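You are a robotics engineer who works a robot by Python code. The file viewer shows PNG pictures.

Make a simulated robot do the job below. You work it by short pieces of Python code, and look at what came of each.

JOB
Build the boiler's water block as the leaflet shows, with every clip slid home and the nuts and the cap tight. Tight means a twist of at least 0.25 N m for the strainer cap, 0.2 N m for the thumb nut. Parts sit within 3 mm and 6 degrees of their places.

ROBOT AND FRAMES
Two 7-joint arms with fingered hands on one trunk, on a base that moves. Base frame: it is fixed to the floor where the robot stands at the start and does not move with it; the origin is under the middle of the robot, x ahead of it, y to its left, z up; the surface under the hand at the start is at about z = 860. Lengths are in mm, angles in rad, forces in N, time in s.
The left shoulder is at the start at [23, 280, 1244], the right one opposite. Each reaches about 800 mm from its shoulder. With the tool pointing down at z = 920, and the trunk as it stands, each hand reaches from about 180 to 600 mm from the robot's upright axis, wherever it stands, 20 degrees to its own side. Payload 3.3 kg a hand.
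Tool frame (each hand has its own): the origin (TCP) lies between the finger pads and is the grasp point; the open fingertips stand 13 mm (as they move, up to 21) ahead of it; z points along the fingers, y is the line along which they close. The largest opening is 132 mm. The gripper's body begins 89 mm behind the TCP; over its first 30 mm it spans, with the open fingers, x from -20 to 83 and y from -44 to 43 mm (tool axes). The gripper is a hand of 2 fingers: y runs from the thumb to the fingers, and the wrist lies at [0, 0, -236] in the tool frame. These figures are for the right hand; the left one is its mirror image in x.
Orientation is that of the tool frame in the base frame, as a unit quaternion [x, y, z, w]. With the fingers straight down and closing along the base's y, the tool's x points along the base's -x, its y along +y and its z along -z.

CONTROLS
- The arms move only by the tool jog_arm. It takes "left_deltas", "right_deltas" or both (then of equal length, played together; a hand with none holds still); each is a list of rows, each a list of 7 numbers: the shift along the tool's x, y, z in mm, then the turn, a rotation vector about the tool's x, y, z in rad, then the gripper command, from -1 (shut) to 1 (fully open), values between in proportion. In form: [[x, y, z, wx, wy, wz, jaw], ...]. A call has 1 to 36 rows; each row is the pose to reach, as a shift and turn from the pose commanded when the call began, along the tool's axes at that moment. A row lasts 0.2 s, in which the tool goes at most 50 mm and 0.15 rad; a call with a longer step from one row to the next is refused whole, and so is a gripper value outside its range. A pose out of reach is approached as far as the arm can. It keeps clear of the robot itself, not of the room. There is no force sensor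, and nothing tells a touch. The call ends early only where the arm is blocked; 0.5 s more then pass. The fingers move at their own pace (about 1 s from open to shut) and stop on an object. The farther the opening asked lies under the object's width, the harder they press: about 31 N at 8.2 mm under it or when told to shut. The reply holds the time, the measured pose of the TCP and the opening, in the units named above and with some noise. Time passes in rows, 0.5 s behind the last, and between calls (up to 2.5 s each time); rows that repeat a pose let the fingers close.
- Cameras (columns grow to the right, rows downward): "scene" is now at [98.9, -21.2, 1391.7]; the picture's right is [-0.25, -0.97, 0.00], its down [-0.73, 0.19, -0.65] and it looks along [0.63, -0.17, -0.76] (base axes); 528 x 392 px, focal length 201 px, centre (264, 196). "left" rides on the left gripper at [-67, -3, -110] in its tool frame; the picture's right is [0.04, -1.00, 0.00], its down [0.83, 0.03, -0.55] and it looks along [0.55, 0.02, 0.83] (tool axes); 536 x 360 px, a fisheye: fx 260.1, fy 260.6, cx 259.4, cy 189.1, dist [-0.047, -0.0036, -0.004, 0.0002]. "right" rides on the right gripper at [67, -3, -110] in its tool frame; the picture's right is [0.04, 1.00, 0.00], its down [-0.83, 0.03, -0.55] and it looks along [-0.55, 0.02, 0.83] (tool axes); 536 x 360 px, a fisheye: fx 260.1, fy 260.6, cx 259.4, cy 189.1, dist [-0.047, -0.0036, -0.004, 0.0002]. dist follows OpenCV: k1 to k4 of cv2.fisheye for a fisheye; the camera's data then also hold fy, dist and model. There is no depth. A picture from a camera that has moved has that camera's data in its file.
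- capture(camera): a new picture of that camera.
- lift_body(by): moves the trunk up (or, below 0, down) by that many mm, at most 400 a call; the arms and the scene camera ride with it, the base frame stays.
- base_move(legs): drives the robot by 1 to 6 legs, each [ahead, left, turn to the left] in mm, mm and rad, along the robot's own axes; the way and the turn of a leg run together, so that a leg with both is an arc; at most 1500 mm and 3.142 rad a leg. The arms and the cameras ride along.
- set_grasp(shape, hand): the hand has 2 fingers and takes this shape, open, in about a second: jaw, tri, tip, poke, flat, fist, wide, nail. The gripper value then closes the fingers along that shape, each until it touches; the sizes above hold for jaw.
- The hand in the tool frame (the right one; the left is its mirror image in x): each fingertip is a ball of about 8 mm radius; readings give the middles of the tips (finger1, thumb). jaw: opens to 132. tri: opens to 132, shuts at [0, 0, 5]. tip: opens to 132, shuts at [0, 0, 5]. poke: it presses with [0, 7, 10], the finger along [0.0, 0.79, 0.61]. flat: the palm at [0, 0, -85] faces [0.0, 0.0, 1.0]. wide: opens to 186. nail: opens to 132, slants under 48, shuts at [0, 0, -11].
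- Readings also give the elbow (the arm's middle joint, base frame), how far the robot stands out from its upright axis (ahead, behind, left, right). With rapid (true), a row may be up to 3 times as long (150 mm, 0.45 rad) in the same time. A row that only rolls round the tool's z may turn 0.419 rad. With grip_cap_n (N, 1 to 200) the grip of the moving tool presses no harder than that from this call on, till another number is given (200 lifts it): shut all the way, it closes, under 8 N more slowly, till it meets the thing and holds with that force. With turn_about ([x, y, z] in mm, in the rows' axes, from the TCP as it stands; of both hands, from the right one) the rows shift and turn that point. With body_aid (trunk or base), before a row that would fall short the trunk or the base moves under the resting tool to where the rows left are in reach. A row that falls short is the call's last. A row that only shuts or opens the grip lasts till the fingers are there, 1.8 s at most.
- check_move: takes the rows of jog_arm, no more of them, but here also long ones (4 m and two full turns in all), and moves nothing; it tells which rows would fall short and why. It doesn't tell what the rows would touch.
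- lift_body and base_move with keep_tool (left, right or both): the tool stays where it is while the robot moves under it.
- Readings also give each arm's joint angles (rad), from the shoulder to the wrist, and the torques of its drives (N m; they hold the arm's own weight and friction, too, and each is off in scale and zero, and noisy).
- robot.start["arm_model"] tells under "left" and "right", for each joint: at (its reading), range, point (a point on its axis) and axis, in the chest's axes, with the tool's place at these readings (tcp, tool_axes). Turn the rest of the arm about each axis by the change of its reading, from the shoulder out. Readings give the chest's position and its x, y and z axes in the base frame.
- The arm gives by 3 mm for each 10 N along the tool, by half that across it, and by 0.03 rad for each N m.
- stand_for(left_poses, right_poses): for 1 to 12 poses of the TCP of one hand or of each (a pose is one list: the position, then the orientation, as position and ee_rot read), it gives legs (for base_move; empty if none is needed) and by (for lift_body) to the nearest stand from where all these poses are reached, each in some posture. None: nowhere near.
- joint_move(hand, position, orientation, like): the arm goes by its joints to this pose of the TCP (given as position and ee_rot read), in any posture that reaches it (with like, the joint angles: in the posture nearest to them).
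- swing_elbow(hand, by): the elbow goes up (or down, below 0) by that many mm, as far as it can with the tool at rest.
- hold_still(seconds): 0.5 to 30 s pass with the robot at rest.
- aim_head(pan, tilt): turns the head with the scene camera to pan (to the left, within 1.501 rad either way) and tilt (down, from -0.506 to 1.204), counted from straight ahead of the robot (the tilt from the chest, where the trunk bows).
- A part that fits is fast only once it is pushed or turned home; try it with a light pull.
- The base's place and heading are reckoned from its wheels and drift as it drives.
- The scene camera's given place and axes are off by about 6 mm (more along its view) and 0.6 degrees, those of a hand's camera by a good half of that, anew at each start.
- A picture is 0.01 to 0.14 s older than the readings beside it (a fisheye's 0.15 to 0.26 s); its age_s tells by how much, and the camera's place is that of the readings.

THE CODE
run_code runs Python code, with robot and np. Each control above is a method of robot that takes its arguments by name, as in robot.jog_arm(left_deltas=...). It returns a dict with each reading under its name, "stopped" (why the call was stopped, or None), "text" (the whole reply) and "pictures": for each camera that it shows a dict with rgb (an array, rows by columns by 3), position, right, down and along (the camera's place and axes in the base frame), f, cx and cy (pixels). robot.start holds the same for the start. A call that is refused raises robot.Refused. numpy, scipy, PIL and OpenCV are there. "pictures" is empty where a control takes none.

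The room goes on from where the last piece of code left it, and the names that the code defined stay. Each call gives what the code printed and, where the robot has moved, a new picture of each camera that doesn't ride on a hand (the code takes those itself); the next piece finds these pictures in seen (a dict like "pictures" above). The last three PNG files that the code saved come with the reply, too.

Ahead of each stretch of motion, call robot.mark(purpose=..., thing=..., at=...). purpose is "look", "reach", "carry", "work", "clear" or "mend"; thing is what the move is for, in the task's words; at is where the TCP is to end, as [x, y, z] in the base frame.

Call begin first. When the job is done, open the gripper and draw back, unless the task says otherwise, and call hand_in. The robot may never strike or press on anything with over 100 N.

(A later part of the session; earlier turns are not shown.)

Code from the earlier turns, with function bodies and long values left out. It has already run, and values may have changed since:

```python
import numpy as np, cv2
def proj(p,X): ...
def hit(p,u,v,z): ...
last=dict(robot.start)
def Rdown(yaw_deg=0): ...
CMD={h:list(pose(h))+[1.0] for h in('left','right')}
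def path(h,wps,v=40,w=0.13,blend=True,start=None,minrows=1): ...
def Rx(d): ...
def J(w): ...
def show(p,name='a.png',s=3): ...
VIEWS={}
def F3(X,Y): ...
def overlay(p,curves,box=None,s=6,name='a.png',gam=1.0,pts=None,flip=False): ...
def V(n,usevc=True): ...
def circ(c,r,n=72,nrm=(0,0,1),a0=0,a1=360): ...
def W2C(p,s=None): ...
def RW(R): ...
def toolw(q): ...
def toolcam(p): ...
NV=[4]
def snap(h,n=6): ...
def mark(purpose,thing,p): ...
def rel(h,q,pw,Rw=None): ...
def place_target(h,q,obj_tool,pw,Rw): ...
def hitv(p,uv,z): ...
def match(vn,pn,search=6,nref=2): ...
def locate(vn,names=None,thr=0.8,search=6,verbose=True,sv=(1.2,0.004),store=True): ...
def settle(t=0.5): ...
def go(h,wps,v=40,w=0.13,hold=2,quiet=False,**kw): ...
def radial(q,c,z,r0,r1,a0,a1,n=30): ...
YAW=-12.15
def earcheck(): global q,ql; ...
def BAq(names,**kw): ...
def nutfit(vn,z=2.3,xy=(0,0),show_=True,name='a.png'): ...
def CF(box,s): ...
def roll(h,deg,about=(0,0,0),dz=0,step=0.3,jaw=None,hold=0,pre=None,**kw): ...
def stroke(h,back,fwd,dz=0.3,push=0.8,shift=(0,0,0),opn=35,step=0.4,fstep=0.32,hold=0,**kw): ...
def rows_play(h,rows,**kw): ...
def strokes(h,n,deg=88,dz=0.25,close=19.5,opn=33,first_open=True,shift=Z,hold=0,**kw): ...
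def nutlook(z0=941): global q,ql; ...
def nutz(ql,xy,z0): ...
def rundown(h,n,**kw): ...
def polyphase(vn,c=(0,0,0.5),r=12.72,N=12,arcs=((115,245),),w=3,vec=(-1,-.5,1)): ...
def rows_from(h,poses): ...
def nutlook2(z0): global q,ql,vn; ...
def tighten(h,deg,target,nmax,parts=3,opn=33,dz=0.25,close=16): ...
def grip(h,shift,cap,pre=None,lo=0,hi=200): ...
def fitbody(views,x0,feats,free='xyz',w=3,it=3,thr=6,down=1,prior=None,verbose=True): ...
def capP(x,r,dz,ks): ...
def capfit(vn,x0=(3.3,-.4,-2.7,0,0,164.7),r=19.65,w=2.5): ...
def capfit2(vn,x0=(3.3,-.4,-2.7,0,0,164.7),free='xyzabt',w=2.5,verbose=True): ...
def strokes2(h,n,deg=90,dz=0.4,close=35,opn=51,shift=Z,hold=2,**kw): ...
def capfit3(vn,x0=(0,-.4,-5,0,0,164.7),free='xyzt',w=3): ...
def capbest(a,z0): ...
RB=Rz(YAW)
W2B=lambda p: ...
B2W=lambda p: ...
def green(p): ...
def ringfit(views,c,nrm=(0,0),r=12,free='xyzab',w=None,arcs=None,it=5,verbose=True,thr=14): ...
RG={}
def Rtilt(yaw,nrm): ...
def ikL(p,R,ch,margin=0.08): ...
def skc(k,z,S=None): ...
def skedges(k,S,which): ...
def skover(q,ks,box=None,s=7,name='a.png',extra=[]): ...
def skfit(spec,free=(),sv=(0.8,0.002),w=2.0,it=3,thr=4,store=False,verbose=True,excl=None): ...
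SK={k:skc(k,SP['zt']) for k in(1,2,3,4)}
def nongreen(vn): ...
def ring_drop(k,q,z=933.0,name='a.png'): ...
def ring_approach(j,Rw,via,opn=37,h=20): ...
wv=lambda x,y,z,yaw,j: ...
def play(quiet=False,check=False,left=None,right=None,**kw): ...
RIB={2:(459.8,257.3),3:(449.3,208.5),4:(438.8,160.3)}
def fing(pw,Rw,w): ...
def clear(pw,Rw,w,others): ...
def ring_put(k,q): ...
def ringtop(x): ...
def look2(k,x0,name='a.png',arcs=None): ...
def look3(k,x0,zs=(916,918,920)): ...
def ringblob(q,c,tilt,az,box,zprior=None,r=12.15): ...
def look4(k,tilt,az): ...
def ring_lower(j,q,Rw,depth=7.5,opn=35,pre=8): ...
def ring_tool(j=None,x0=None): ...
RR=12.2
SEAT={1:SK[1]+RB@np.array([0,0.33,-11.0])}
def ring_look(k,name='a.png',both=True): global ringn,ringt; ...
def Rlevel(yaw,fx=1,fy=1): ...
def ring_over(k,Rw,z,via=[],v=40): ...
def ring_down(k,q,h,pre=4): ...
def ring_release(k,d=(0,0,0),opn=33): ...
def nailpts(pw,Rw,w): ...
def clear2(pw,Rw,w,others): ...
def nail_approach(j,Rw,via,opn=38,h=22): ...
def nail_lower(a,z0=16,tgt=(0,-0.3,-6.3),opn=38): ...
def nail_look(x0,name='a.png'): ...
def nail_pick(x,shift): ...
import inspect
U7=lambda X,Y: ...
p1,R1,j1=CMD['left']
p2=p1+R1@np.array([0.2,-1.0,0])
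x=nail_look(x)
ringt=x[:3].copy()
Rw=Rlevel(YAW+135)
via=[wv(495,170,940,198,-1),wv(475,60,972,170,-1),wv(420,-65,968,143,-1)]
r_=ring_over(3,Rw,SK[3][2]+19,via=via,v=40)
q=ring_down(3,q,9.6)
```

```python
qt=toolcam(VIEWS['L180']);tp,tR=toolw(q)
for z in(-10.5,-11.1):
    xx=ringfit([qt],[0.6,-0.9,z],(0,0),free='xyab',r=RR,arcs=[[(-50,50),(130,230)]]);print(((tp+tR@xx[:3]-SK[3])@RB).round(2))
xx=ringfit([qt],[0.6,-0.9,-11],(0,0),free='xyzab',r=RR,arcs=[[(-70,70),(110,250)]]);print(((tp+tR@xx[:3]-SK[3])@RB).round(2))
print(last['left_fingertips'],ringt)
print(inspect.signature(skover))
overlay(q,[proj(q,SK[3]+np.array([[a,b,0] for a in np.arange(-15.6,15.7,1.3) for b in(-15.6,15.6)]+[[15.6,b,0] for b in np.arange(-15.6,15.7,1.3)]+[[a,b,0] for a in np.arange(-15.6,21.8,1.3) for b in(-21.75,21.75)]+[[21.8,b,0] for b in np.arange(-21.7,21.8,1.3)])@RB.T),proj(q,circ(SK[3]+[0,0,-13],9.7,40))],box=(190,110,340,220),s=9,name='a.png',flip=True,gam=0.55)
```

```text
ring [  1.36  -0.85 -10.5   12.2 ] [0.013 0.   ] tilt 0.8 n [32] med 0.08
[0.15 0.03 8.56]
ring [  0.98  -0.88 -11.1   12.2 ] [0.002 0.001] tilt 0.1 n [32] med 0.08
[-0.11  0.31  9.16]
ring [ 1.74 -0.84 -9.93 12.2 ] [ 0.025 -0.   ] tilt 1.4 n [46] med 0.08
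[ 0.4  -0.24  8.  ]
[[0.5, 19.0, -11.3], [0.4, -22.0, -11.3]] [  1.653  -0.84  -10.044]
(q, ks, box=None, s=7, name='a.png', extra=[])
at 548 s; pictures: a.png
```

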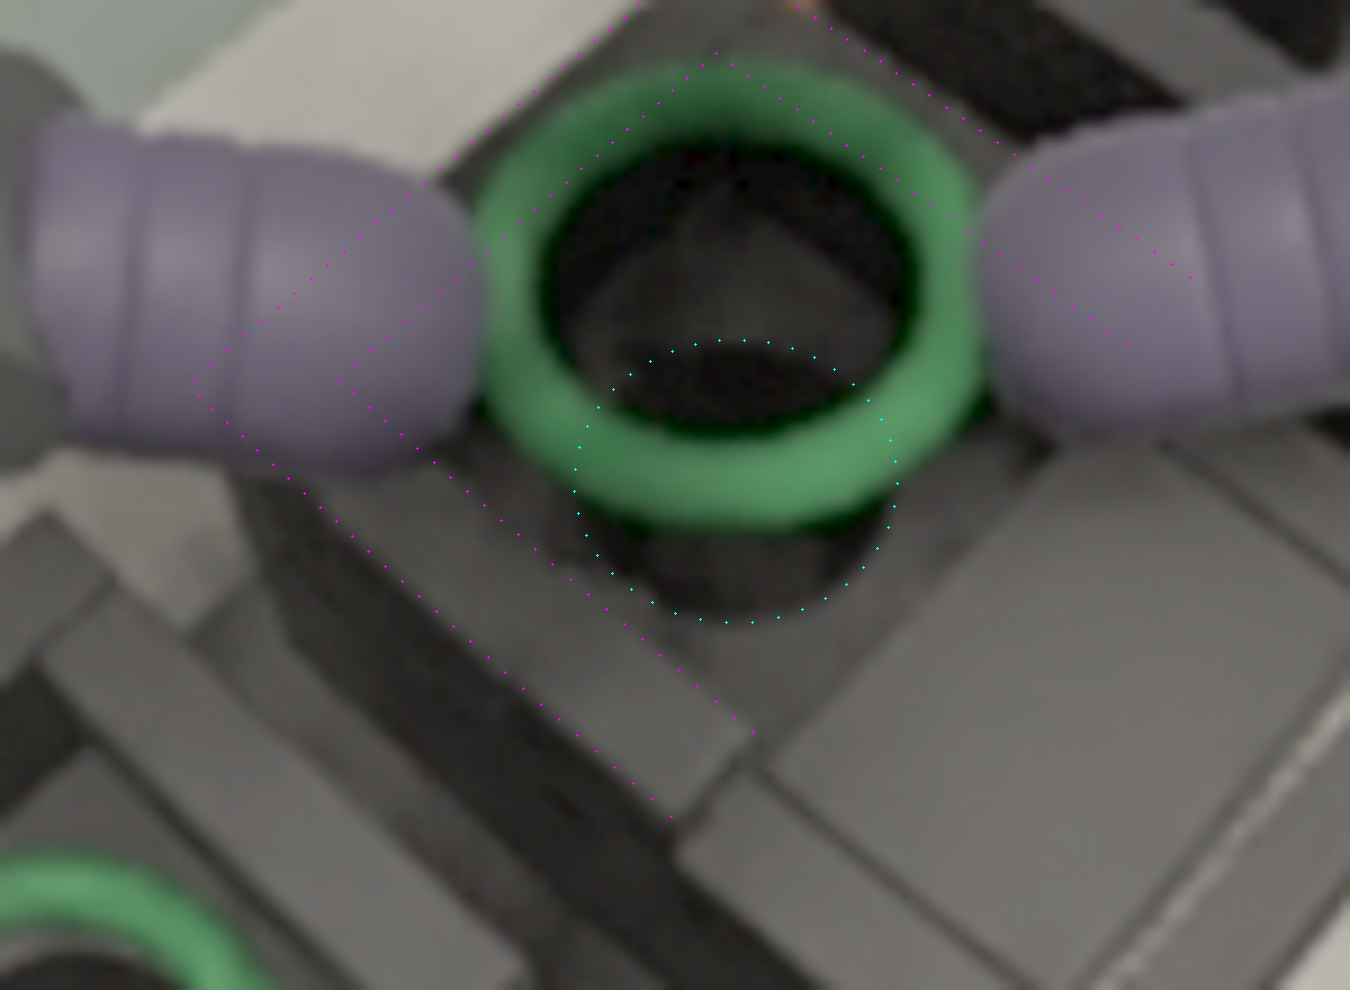

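```python
mark('clear','green O-ring',CMD['left'][0])
q,x=ring_release(3,opn=36)
```

```text
t=549.5 stopped=None
 left p=[ 324.3 -198.8  922.9] err=[0.6 1.4 3.1] rot_err=[ 0.     0.001 -0.001] w=35.5 q=[ 1.42 -0.05 -1.98  1.66 -1.19 -0.2   1.3 ]
pic-reading [ 0.3 -2.6 -0.9]
L181
ring [ 325.78 -198.78  911.48   12.2 ] [-0.038 -0.018] tilt 2.4 n [58] med 0.17
ring - socket [  1.1   -0.99 -12.17]
at 550 s; pictures: scene, b.png
```

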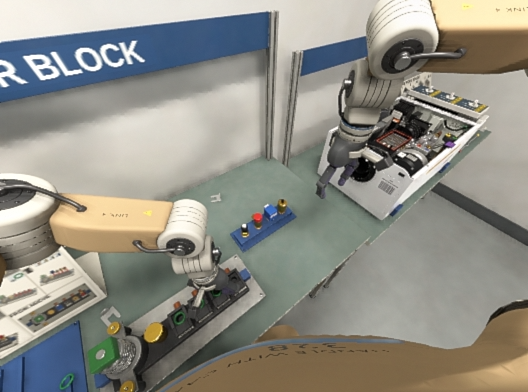

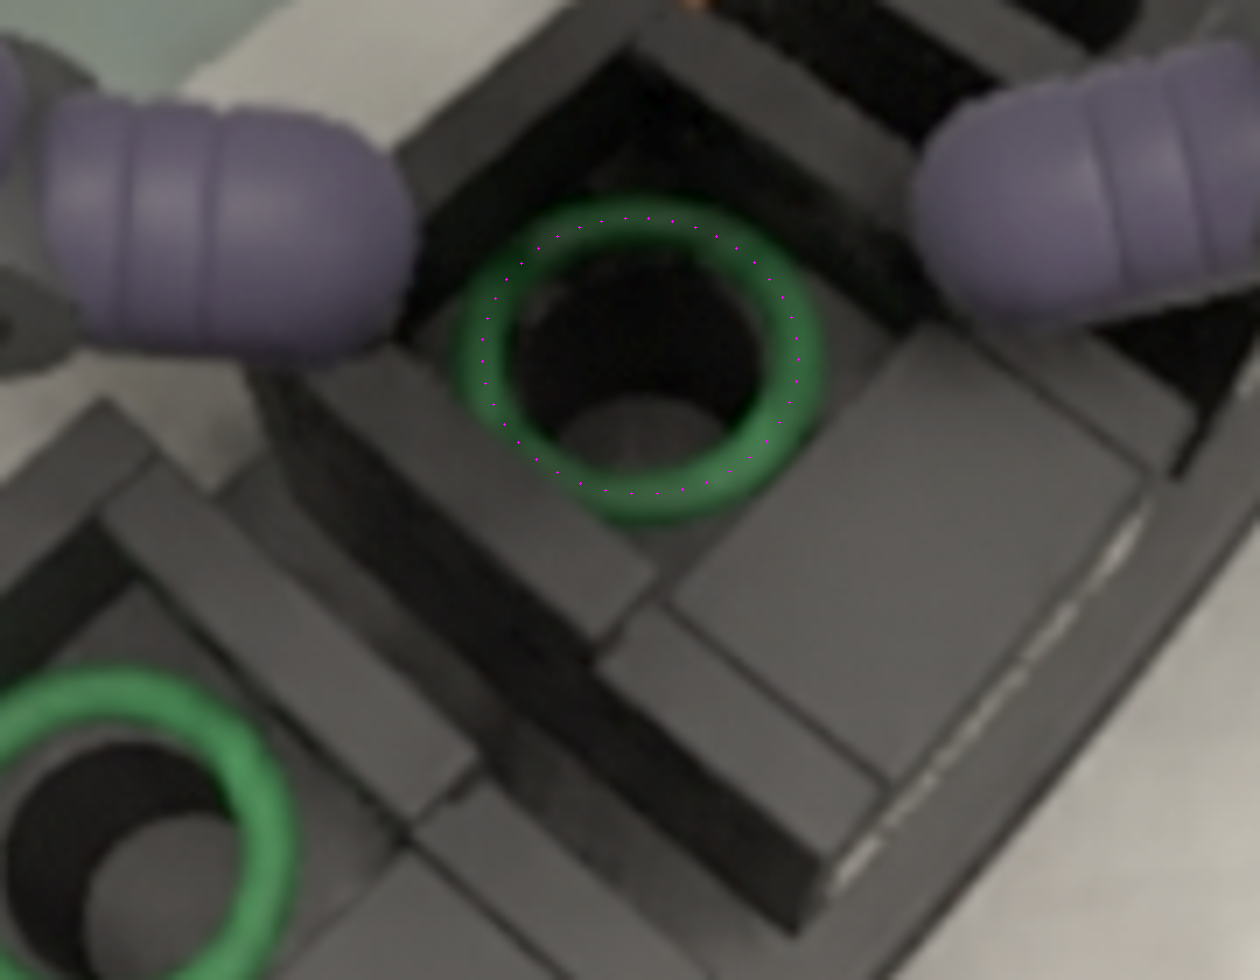

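```python
SEAT[3]=x[:3].copy() if isinstance(SEAT,dict) else None
p1,R1,_=CMD['left']
RG[4]=np.array([451.5,159.3,871.2,12.2,0.36,-0.02])
Rw=Rdown(218);pw=np.array([451.3,159.3,873.5-11.3])
mark('reach','green O-ring',W2C(pw))
wps=[(p1+[5,8,25],R1,J(36)),wv(420,-65,968,145,J(36)),wv(478,60,972,178,J(36)),wv(462,145,930,212,J(36)),(W2C(pw+[0,0,22]),RW(Rw),J(36))]
play(left=path('left',wps+[(W2C(pw),RW(Rw),J(36))]),check=True)
go('left',wps,v=44,hold=3)
a=snap('left');q=locate(a);print(toolw(q)[0])
x=ringfit([q],RG[4][:3],RG[4][4:],free='xyzab',r=RR)
x2=ringfit([q,V('L173'),V('L169'),V('L168')],RG[4][:3],RG[4][4:],free='xyzab',r=RR)
show(q,'a.png')
```

```text
every row is in reach
left fingertips at the last pose, as now bent (base frame): [[469.0, 138.0, 875.0], [438.0, 177.0, 875.0]]
t=554.6 stopped=None
 left p=[454.2 159.  884.9] err=[0.7 1.7 0.7] rot_err=[ 0.001  0.003 -0.002] w=35.5 q=[ 1.22  1.32 -2.08  2.05 -0.81 -0.43  1.83]
pic-reading [ 0.7 -2.6 -0.9]
L182
too few {'scrFL': array([135.835, 106.733])}
[452.378 159.692 884.462]
ring [451.2  156.81 872.84  12.2 ] [ 0.351 -0.003] tilt 19.4 n [60] med 0.08
ring [451.15 159.25 872.13  12.2 ] [ 0.366 -0.   ] tilt 20.1 n [60, 30, 60, 60] med 0.18
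at 555 s; pictures: scene, a.png
```

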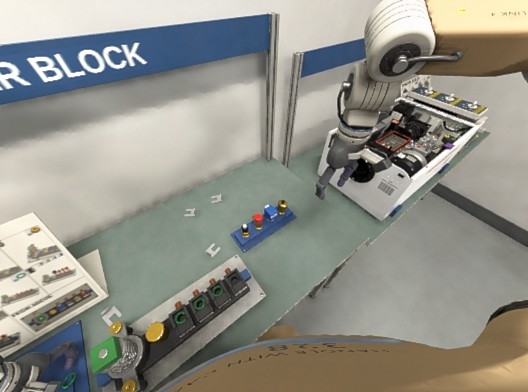

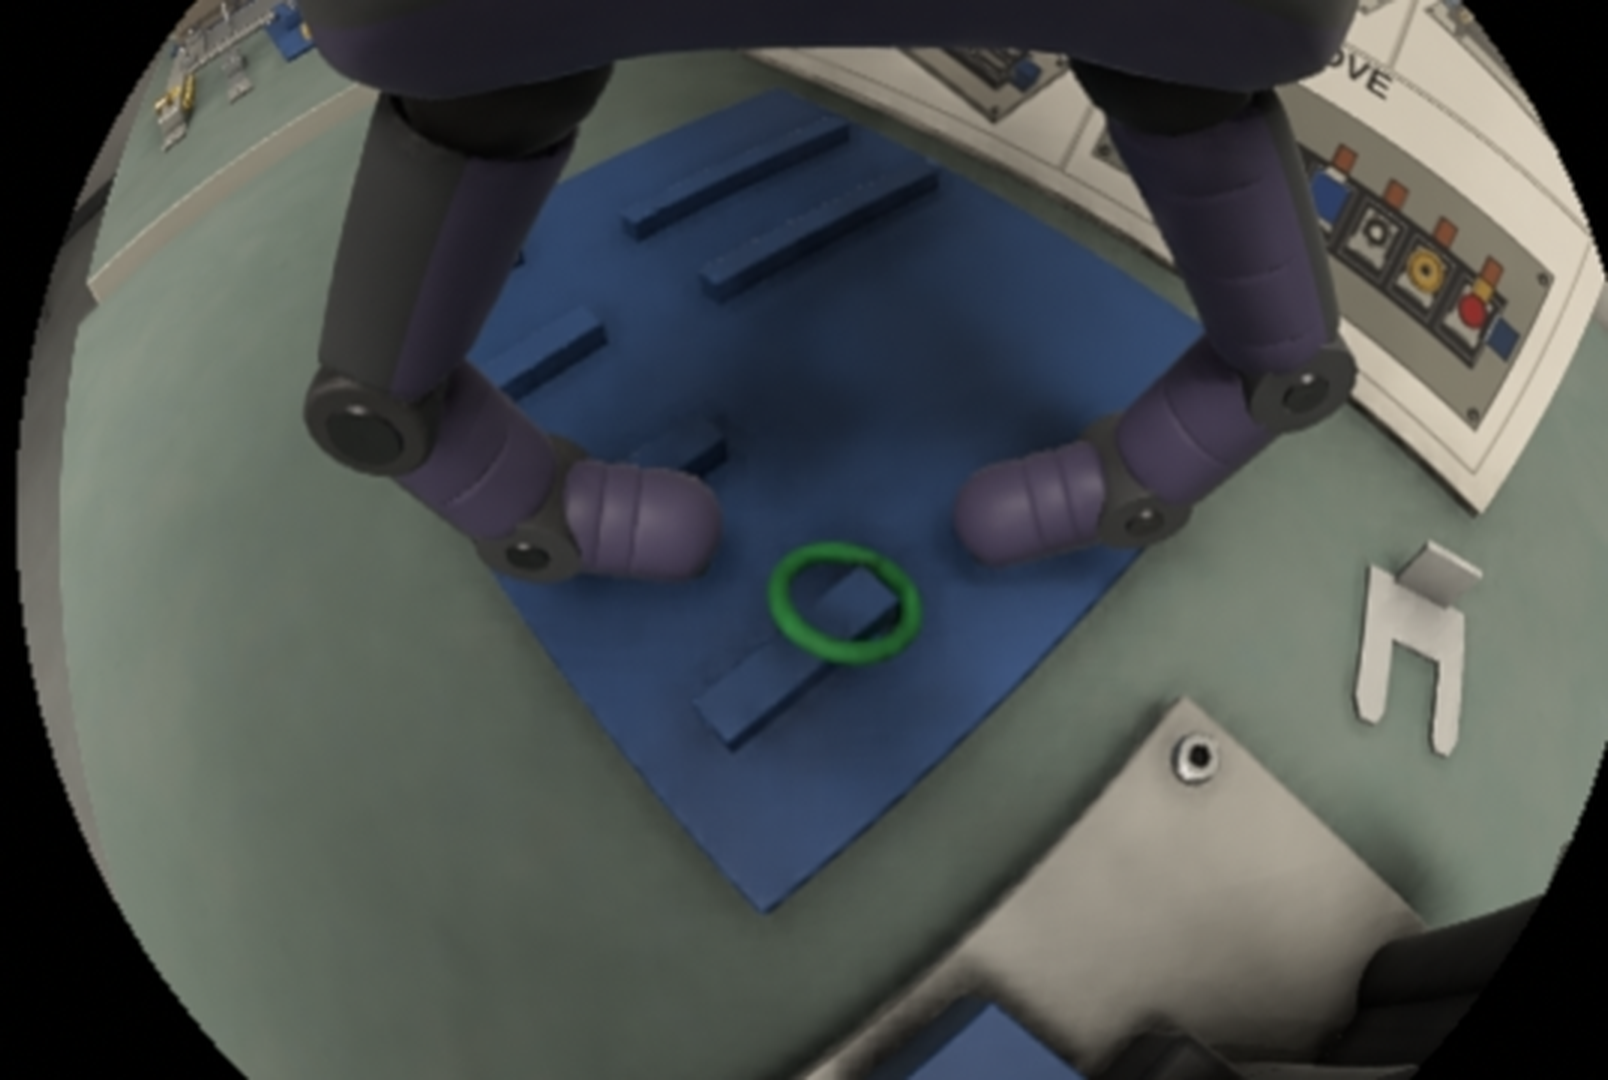

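```python
qt=toolcam(VIEWS['L182'])
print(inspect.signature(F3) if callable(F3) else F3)
def onx(X,Y,x0=0.4):
    u,v=F3(X,Y);a=hit(qt,u,v,0);d=a-qt['position'];return qt['position']+d*(x0-qt['position'][0])/d[0]
for nm,(X,Y,x0) in dict(tipT=(668,524,.4),distT=(590,517,.4),jT=(525,552,-10),j2T=(362,432,-11),midT=(480,468,.4),tipF=(1003,512,.4),distF=(1085,495,.4),jF=(1143,520,-10),j2F=(1303,388,-11)).items(): print(nm,onx(X,Y,x0).round(1))
a=snap('right');show(VIEWS[a],'b.png')
```

```text
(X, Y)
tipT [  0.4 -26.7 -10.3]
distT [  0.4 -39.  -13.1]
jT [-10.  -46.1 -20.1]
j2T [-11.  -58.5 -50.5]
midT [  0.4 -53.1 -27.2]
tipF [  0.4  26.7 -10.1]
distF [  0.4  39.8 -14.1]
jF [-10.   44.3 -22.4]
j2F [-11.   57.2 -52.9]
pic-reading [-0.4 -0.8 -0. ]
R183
at 555 s; pictures: b.png
```

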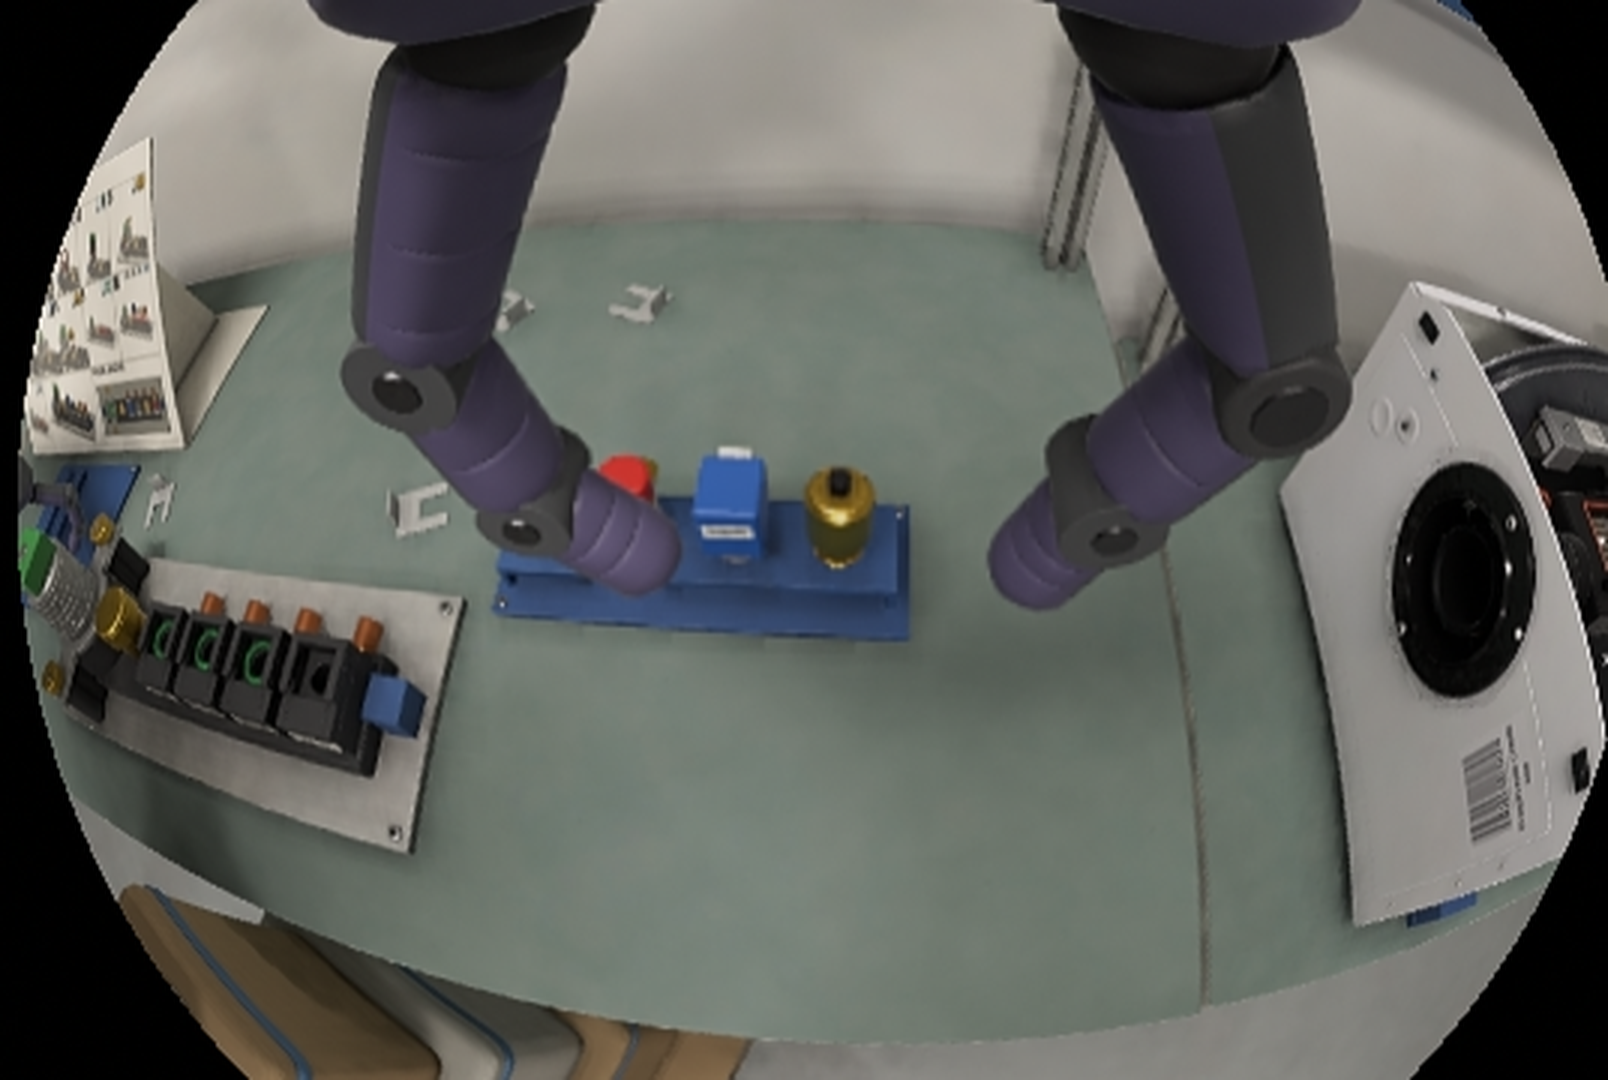

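```python
RG[4]=x2.copy()
q=V('L182');tp,tR=toolw(q);cam=q['position'];d=x[:3]-cam;cseen=cam+d*(872.3-cam[2])/d[2];print(cseen)
tgt=np.array([0.4,-0.7,-9.8])
p,R=place_target('left',q,tgt,cseen,Rdown(218))
go('left',[(p+[0,0,8],R,J(36)),(p,R,J(36))],v=9,hold=2)
n=Rdown(218).T@np.r_[x2[4:],1]
x=nail_look(np.r_[tgt,12.2,n[:2]/n[2]]);a='L%d'%(NV[0]-1);q=locate(a,search=9);tp,tR=toolw(q);print(tp,tp+tR@x[:3]);show(q,'b.png')
```

```text
[451.428 156.963 872.3  ]
t=556.1 stopped=None
 left p=[452.  153.5 864.2] err=[-0.6 -0.3  2. ] rot_err=[-0.001  0.004 -0.005] w=35.4 q=[ 1.15  1.27 -2.08  1.99 -0.74 -0.44  1.81]
pic-reading [ 1.  -1.  -1.4]
L184
ring [  1.52  -1.92 -10.4   12.2 ] [-0.284 -0.216] tilt 19.6 n [32] med 0.17
[[0.2, 25.9, -9.9], [0.4, -26.7, -10.7]] 35.4
too few {'scrFL': array([125.794, 128.956])}
[450.337 155.016 863.477] [450.374 157.475 873.877]
at 556 s; pictures: scene, a.png, b.png
```

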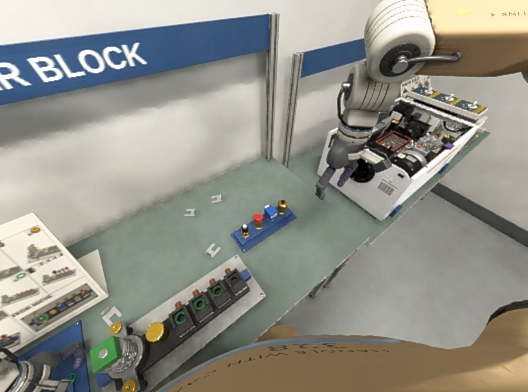

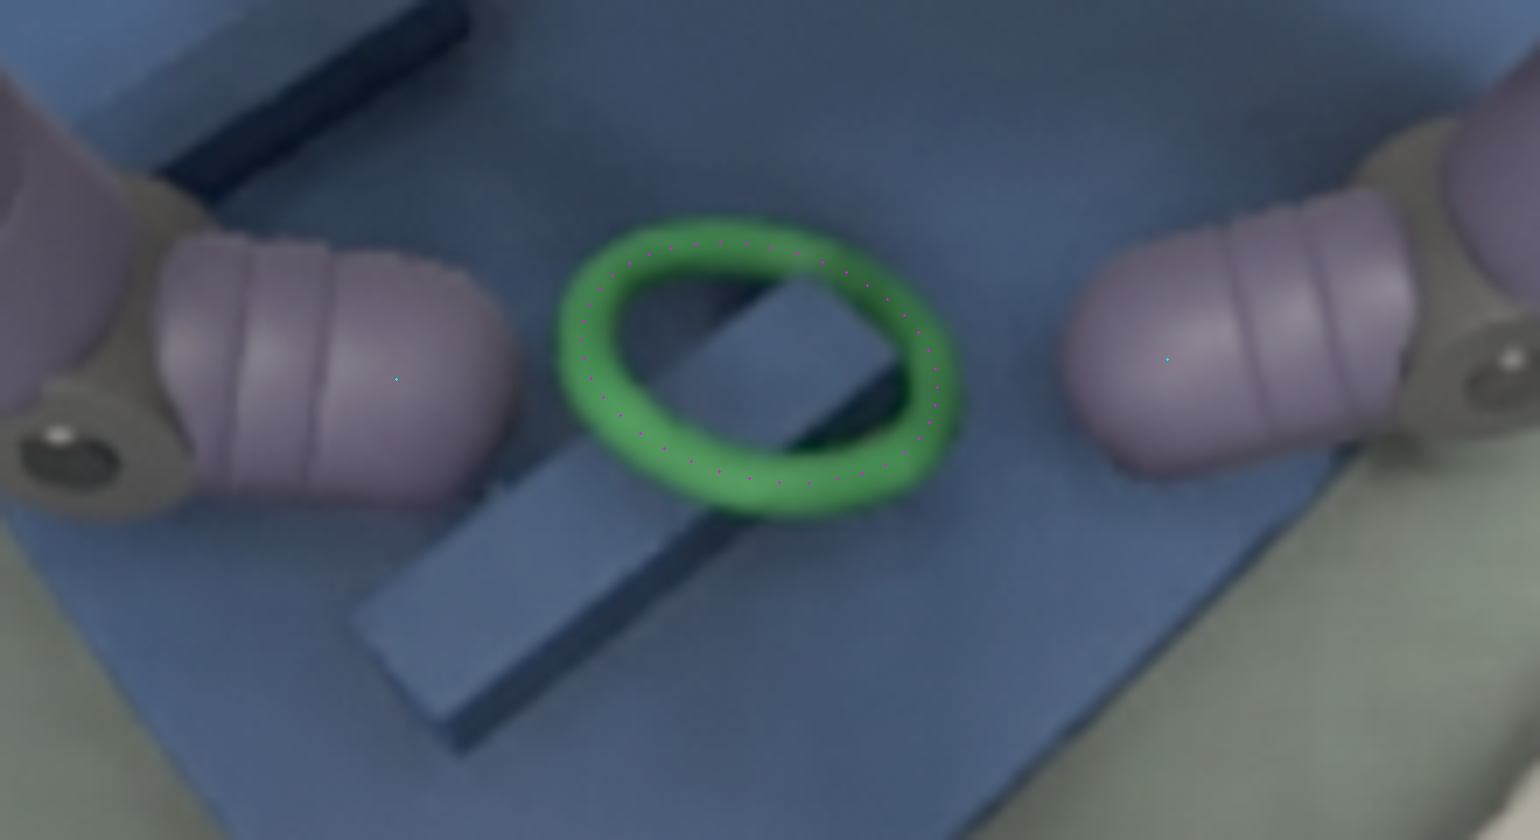

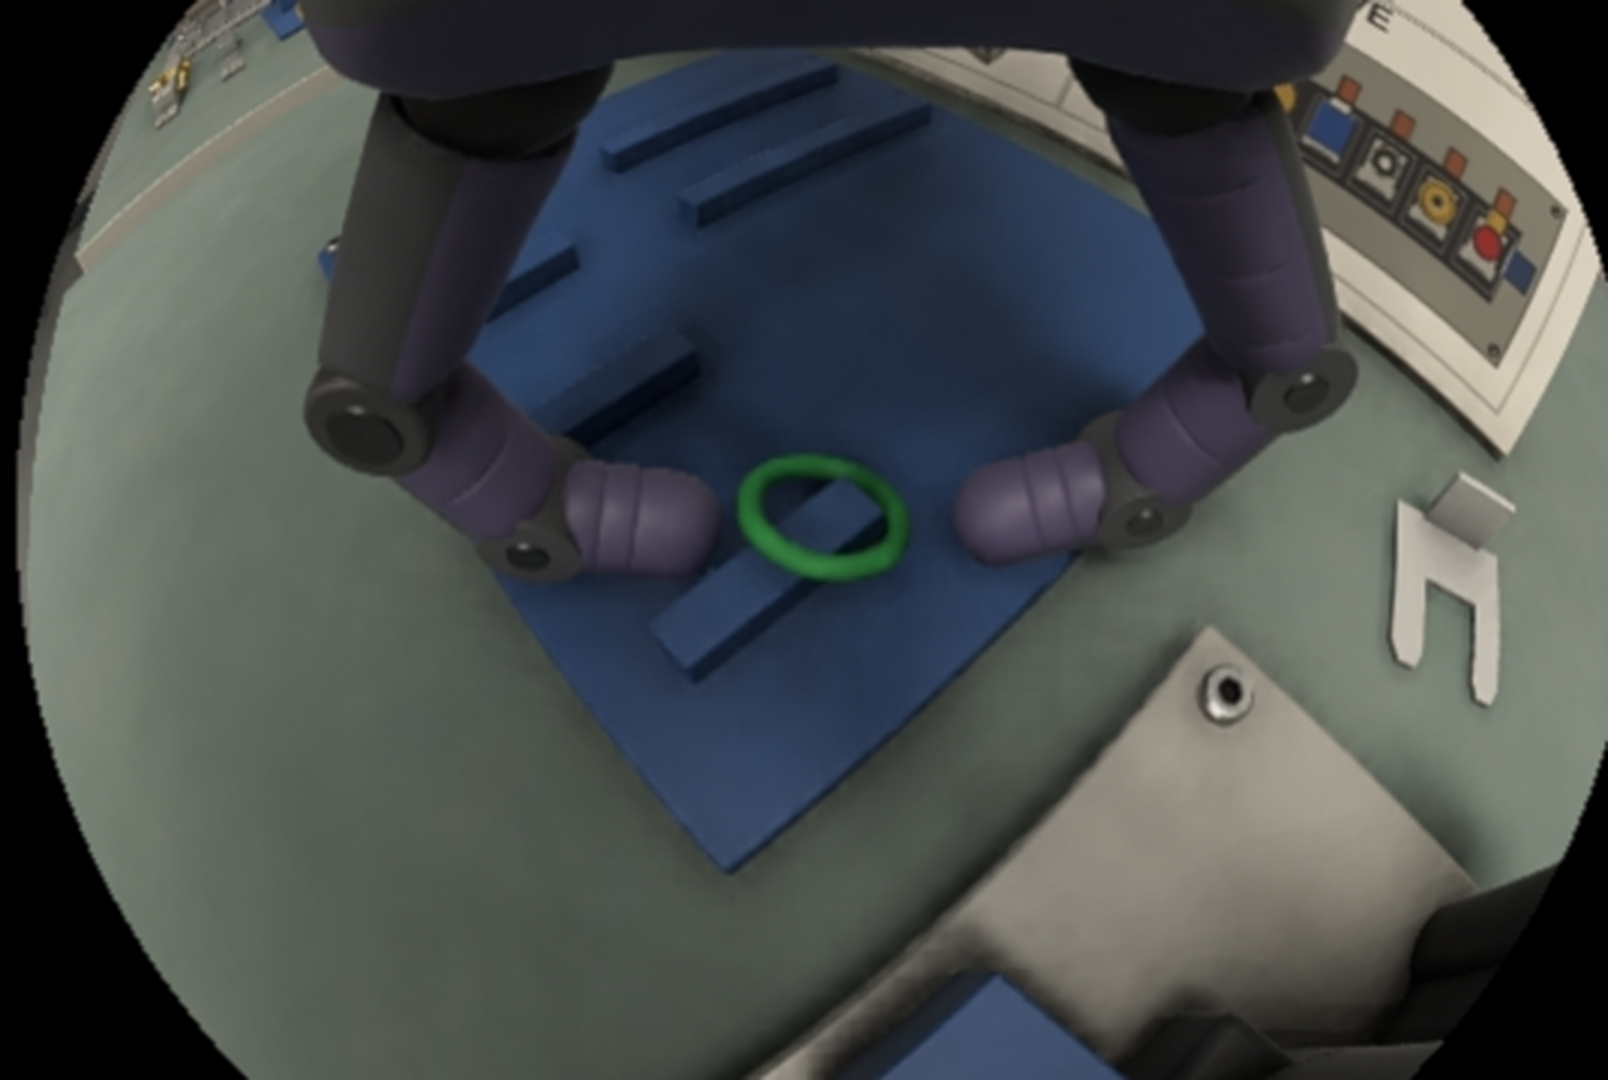

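```python
p1,R1,j1=CMD['left'];p2=p1+R1@np.array([1.2,-1.2,-0.4])
play(left=[[p2,R1,j1]]+[[p2,R1,-1]]*2,grip_cap_n=3)
x=nail_look(x+[-1,1,0,0,0,0],'b.png');assert 19<last['left_width']<30 and abs(x[0])<2.5
mark('carry','green O-ring',W2C(SK[4]))
play(left=[[p2+np.array([0,0,z]),R1,-1] for z in(4,9,14,14,14)])
x=nail_look(x)
```

```text
t=557.4 stopped=None
 left p=[452.5 155.6 863.7] err=[-0.3  0.2  1.1] rot_err=[-0.001  0.004 -0.005] w=24.4 q=[ 1.15  1.27 -2.08  1.98 -0.73 -0.44  1.8 ]
pic-reading [ 1.6 -1.3 -1.9]
L185
ring [ -0.41  -0.41 -10.03  12.2 ] [-0.184 -0.32 ] tilt 20.3 n [32] med 0.07
[[-0.7, 19.4, -11.3], [-0.2, -21.3, -11.7]] 24.4
t=558.9 stopped=None
 left p=[452.  156.4 877.6] err=[-0.8  1.   1. ] rot_err=[-0.001  0.004 -0.005] w=7.1 q=[ 1.18  1.31 -2.06  2.03 -0.79 -0.44  1.82]
pic-reading [ 0.7 -2.3 -0.5]
L186
ring [ -52.78   -3.29 -110.08   12.2 ] [-0.089 -0.931] tilt 43.1 n [0] med nan
[[0.4, 8.9, -11.4], [0.6, -12.5, -11.9]] 7.1
at 559 s; pictures: scene, b.png, a.png
```

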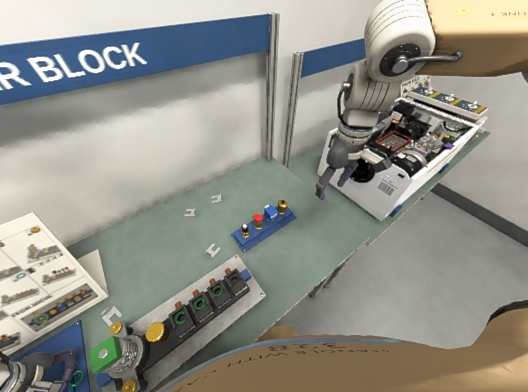

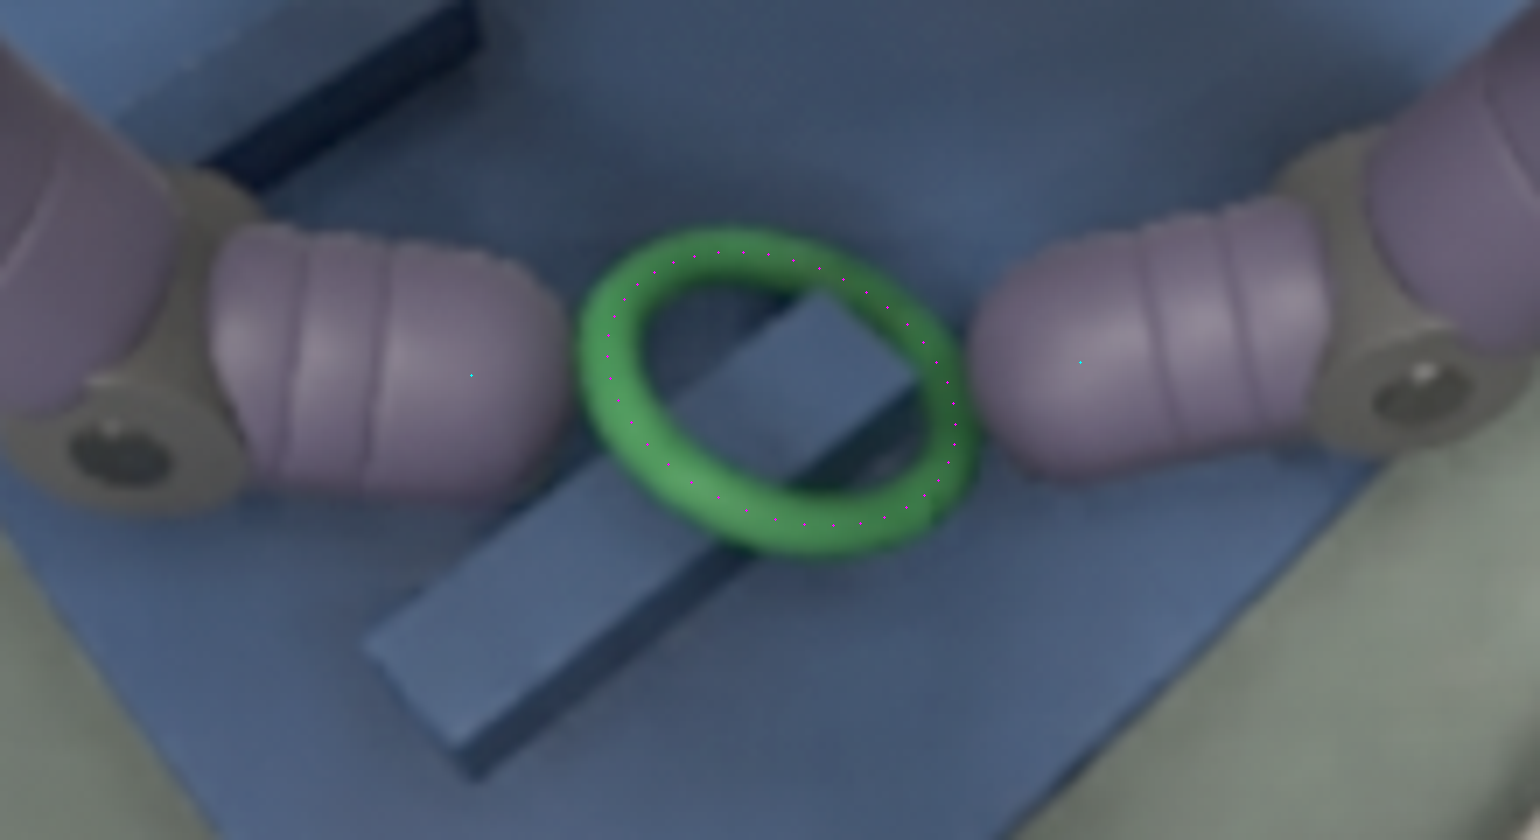

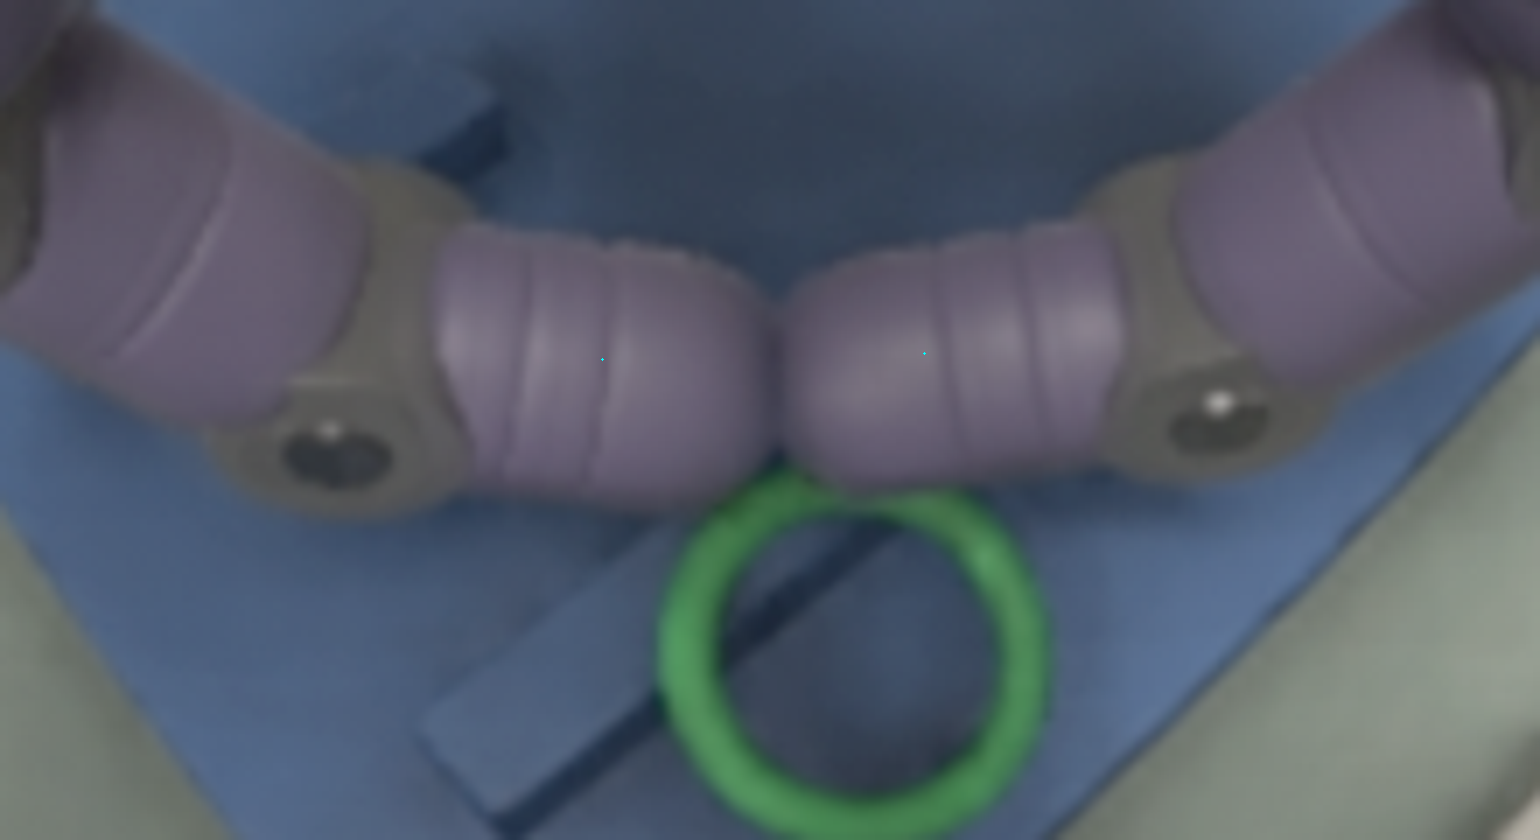

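```python
a=snap('left');q=locate(a,search=9);tp,tR=toolw(q);print(tp)
u=U7(855,660);c0=hit(q,*u,871);print(c0)
x=ringfit([q],c0,(-0.1,-0.45),free='xyzab',r=RR,it=8)
print((x[:3]@RB).round(1),(np.r_[x[4:],1]@RB).round(3))
P=np.array([hit(q,*U7(*u),873) for u in[(420,730),(500,818),(860,520)]]);print((P@RB).round(1),np.r_[RIB[4][:2],0]@RB,np.r_[RIB[3][:2],0]@RB)
overlay(q,[proj(q,circ(x[:3],RR,40,(x[4],x[5],1)))],box=(150,70,370,220),s=7,name='a.png',flip=True,gam=0.7);show(q,'b.png')
```

```text
pic-reading [ 0.7 -2.3 -0.5]
L187
L187 corr [ 1.   1.5 -0.6] [ 1.5 -0.7 -2.6] scrFL:0.1 trayNL:0.1
[451.386 158.849 876.815]
[442.77  147.212 871.   ]
ring [442.81 146.81 872.49  12.2 ] [-0.072 -0.253] tilt 14.7 n [57] med 0.07
[402.  236.7 872.5] [-0.018 -0.262  1.   ]
[[375.2 252.8 873. ]
 [375.3 244.1 873. ]
 [409.2 244.3 873. ]] [395.232 249.064   0.   ] [395.352 298.395   0.   ]
at 559 s; pictures: a.png, b.png
```

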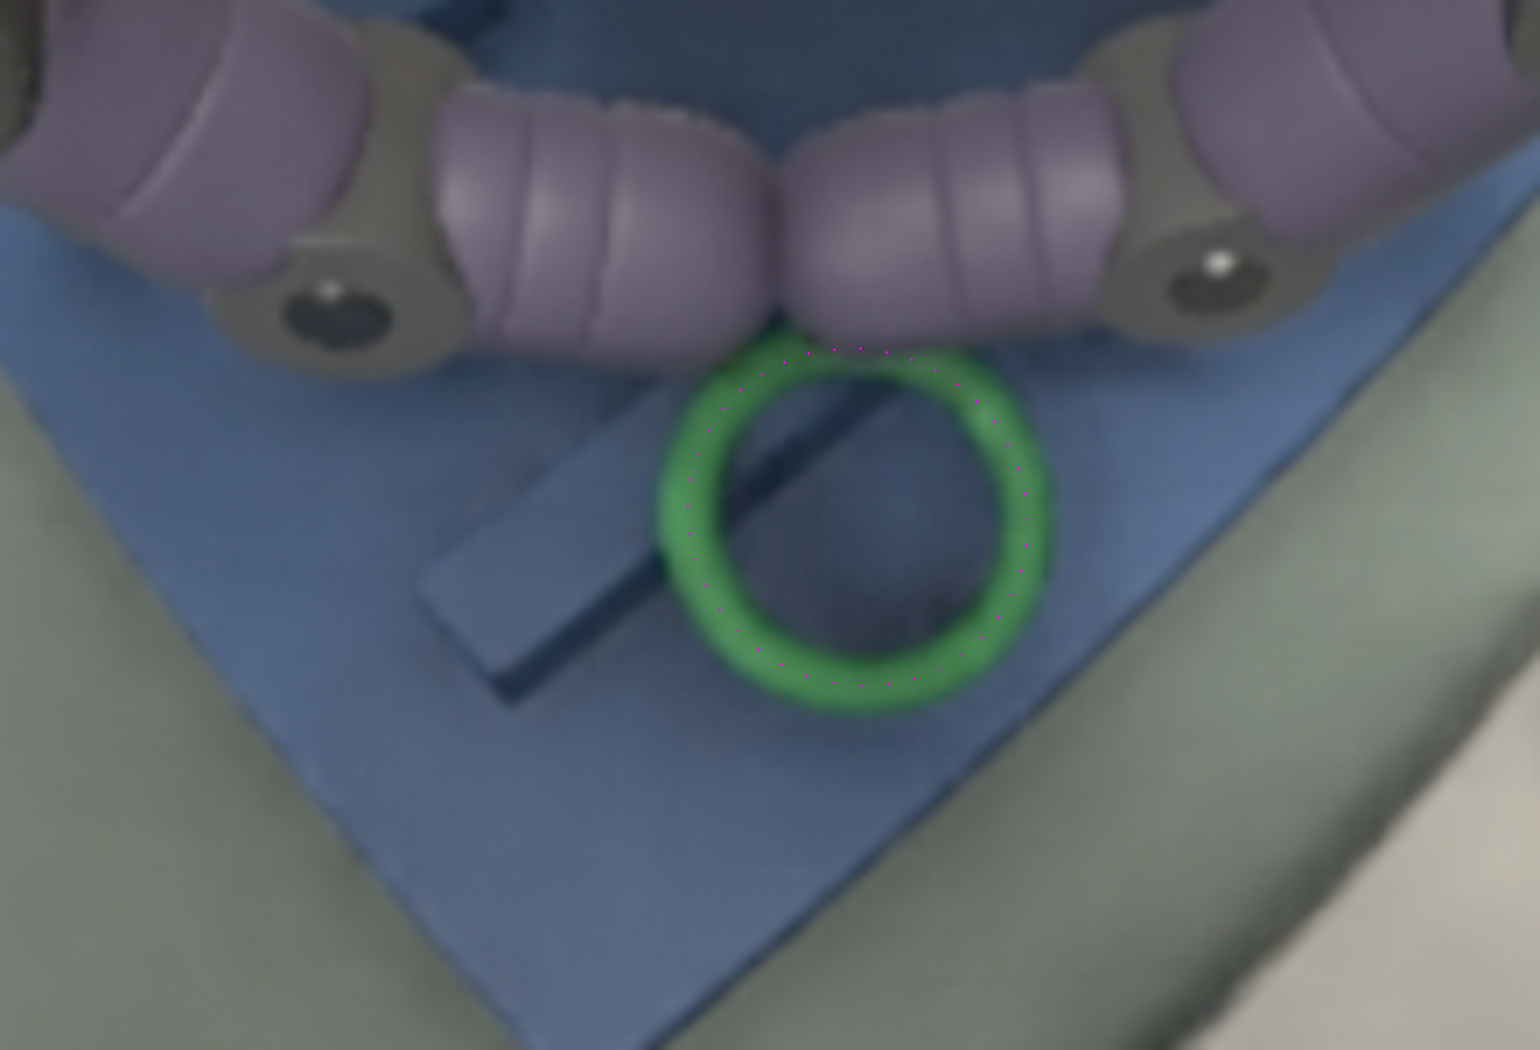

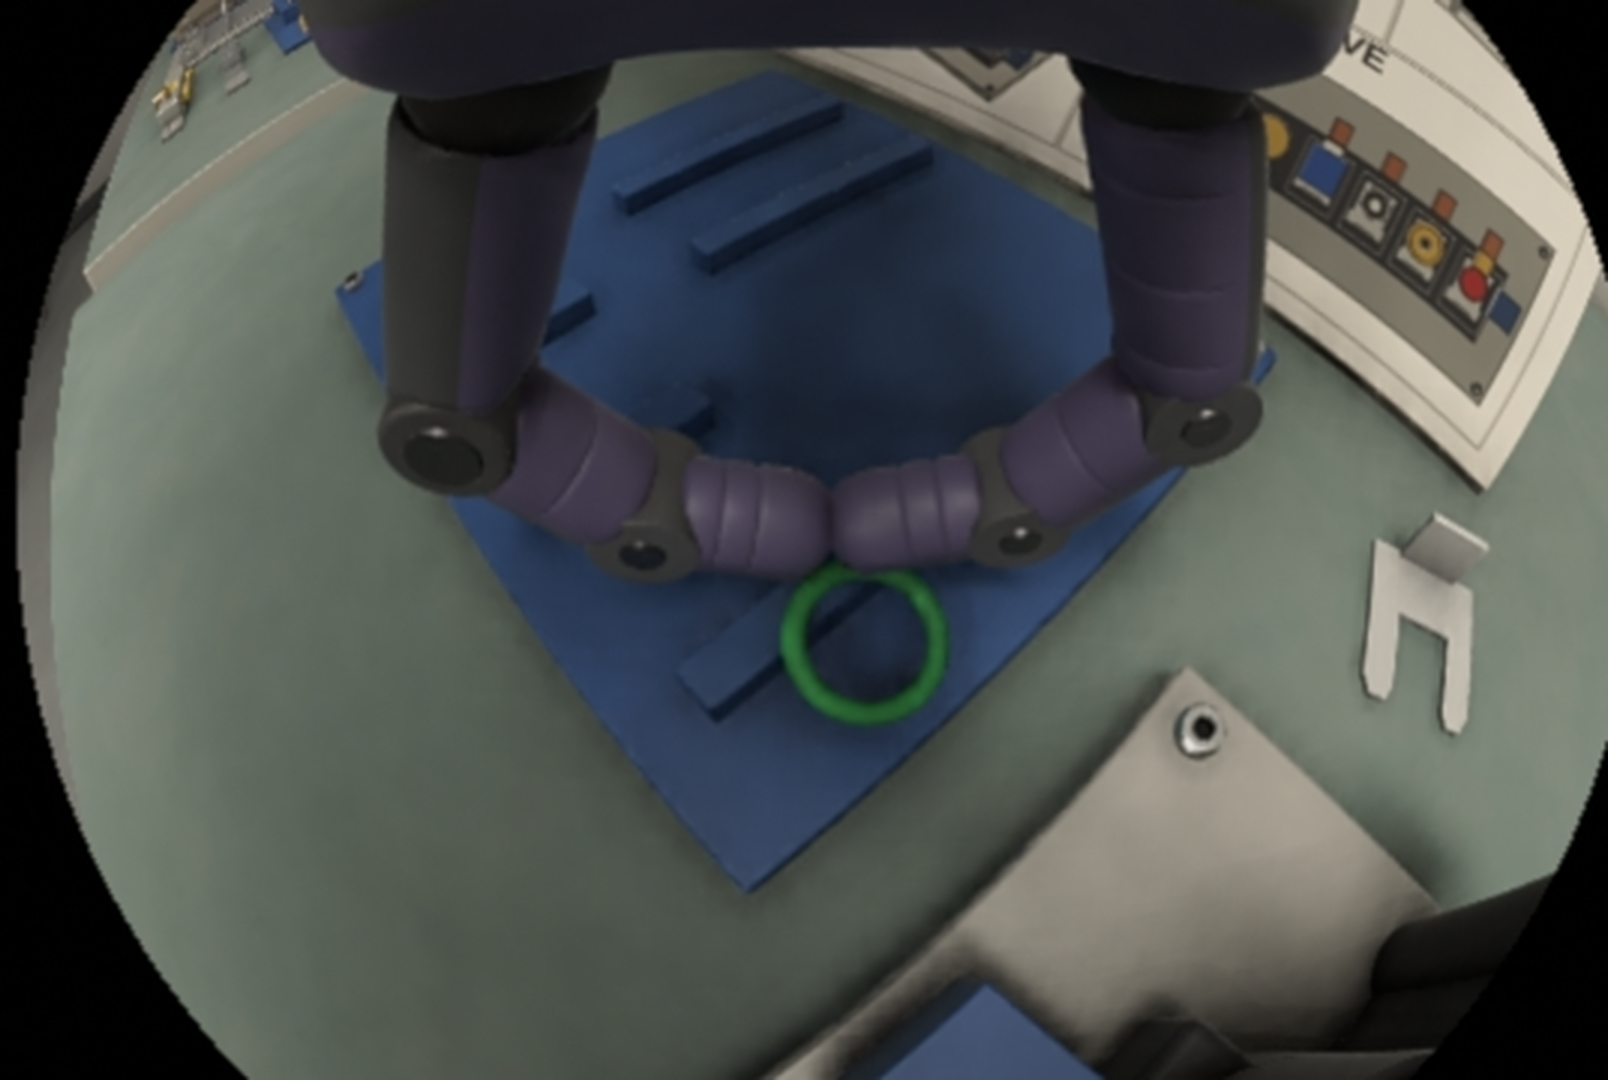

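```python
for z in(885,895,905): print(z,hit(q,*F3(988,985),z).round(0))
c=RB@np.array([402.3,236.7,871.5]);nb=RB@np.array([0,-0.41,1]);RG[4]=np.r_[c,12.2,nb[:2]]
Rw=Rdown(84);pw=np.r_[c[:2],873.5-11.3]
mark('mend','green O-ring',W2C(pw))
p1,R1,_=CMD['left']
wps=[wv(450,160,900,200,J(20)),wv(447,157,906,130,J(36)),(W2C(pw+[0,0,24]),RW(Rw),J(36))]
play(left=path('left',wps+[(W2C(pw),RW(Rw),J(36))]),check=True)
go('left',wps,v=20,w=0.145,hold=3)
a=snap('left');q=locate(a,search=9);print(toolw(q)[0])
x=ringfit([q],RG[4][:3],RG[4][4:],free='xyzab',r=RR)
x2=ringfit([q,V('L187')],RG[4][:3],RG[4][4:],free='xyzab',r=RR)
show(q,'a.png')
```

```text
885 [405. 102. 885.]
895 [404. 104. 895.]
905 [403. 106. 905.]
every row is in reach
left fingertips at the last pose, as now bent (base frame): [[440.0, 146.0, 874.0], [454.0, 144.0, 874.0]]
t=564.0 stopped=None
 left p=[444.8 144.  887.3] err=[-0.4 -0.7  1.1] rot_err=[ 0.003  0.003 -0.   ] w=33.9 q=[ 1.3   1.28 -2.15  2.1  -0.83 -0.46 -0.42]
pic-reading [-0.2  0.9 -1. ]
L188
L188 corr [ 0.7  0.3 -0.6] [0.9 0.8 2.5] scrFL:0.1 trayFR:0.1
[443.301 146.792 886.172]
ring [442.38 145.27 870.87  12.2 ] [-0.062 -0.374] tilt 20.7 n [60] med 0.1
ring [442.58 146.5  873.27  12.2 ] [-0.076 -0.393] tilt 21.8 n [60, 57] med 0.21
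at 564 s; pictures: scene, a.png
```

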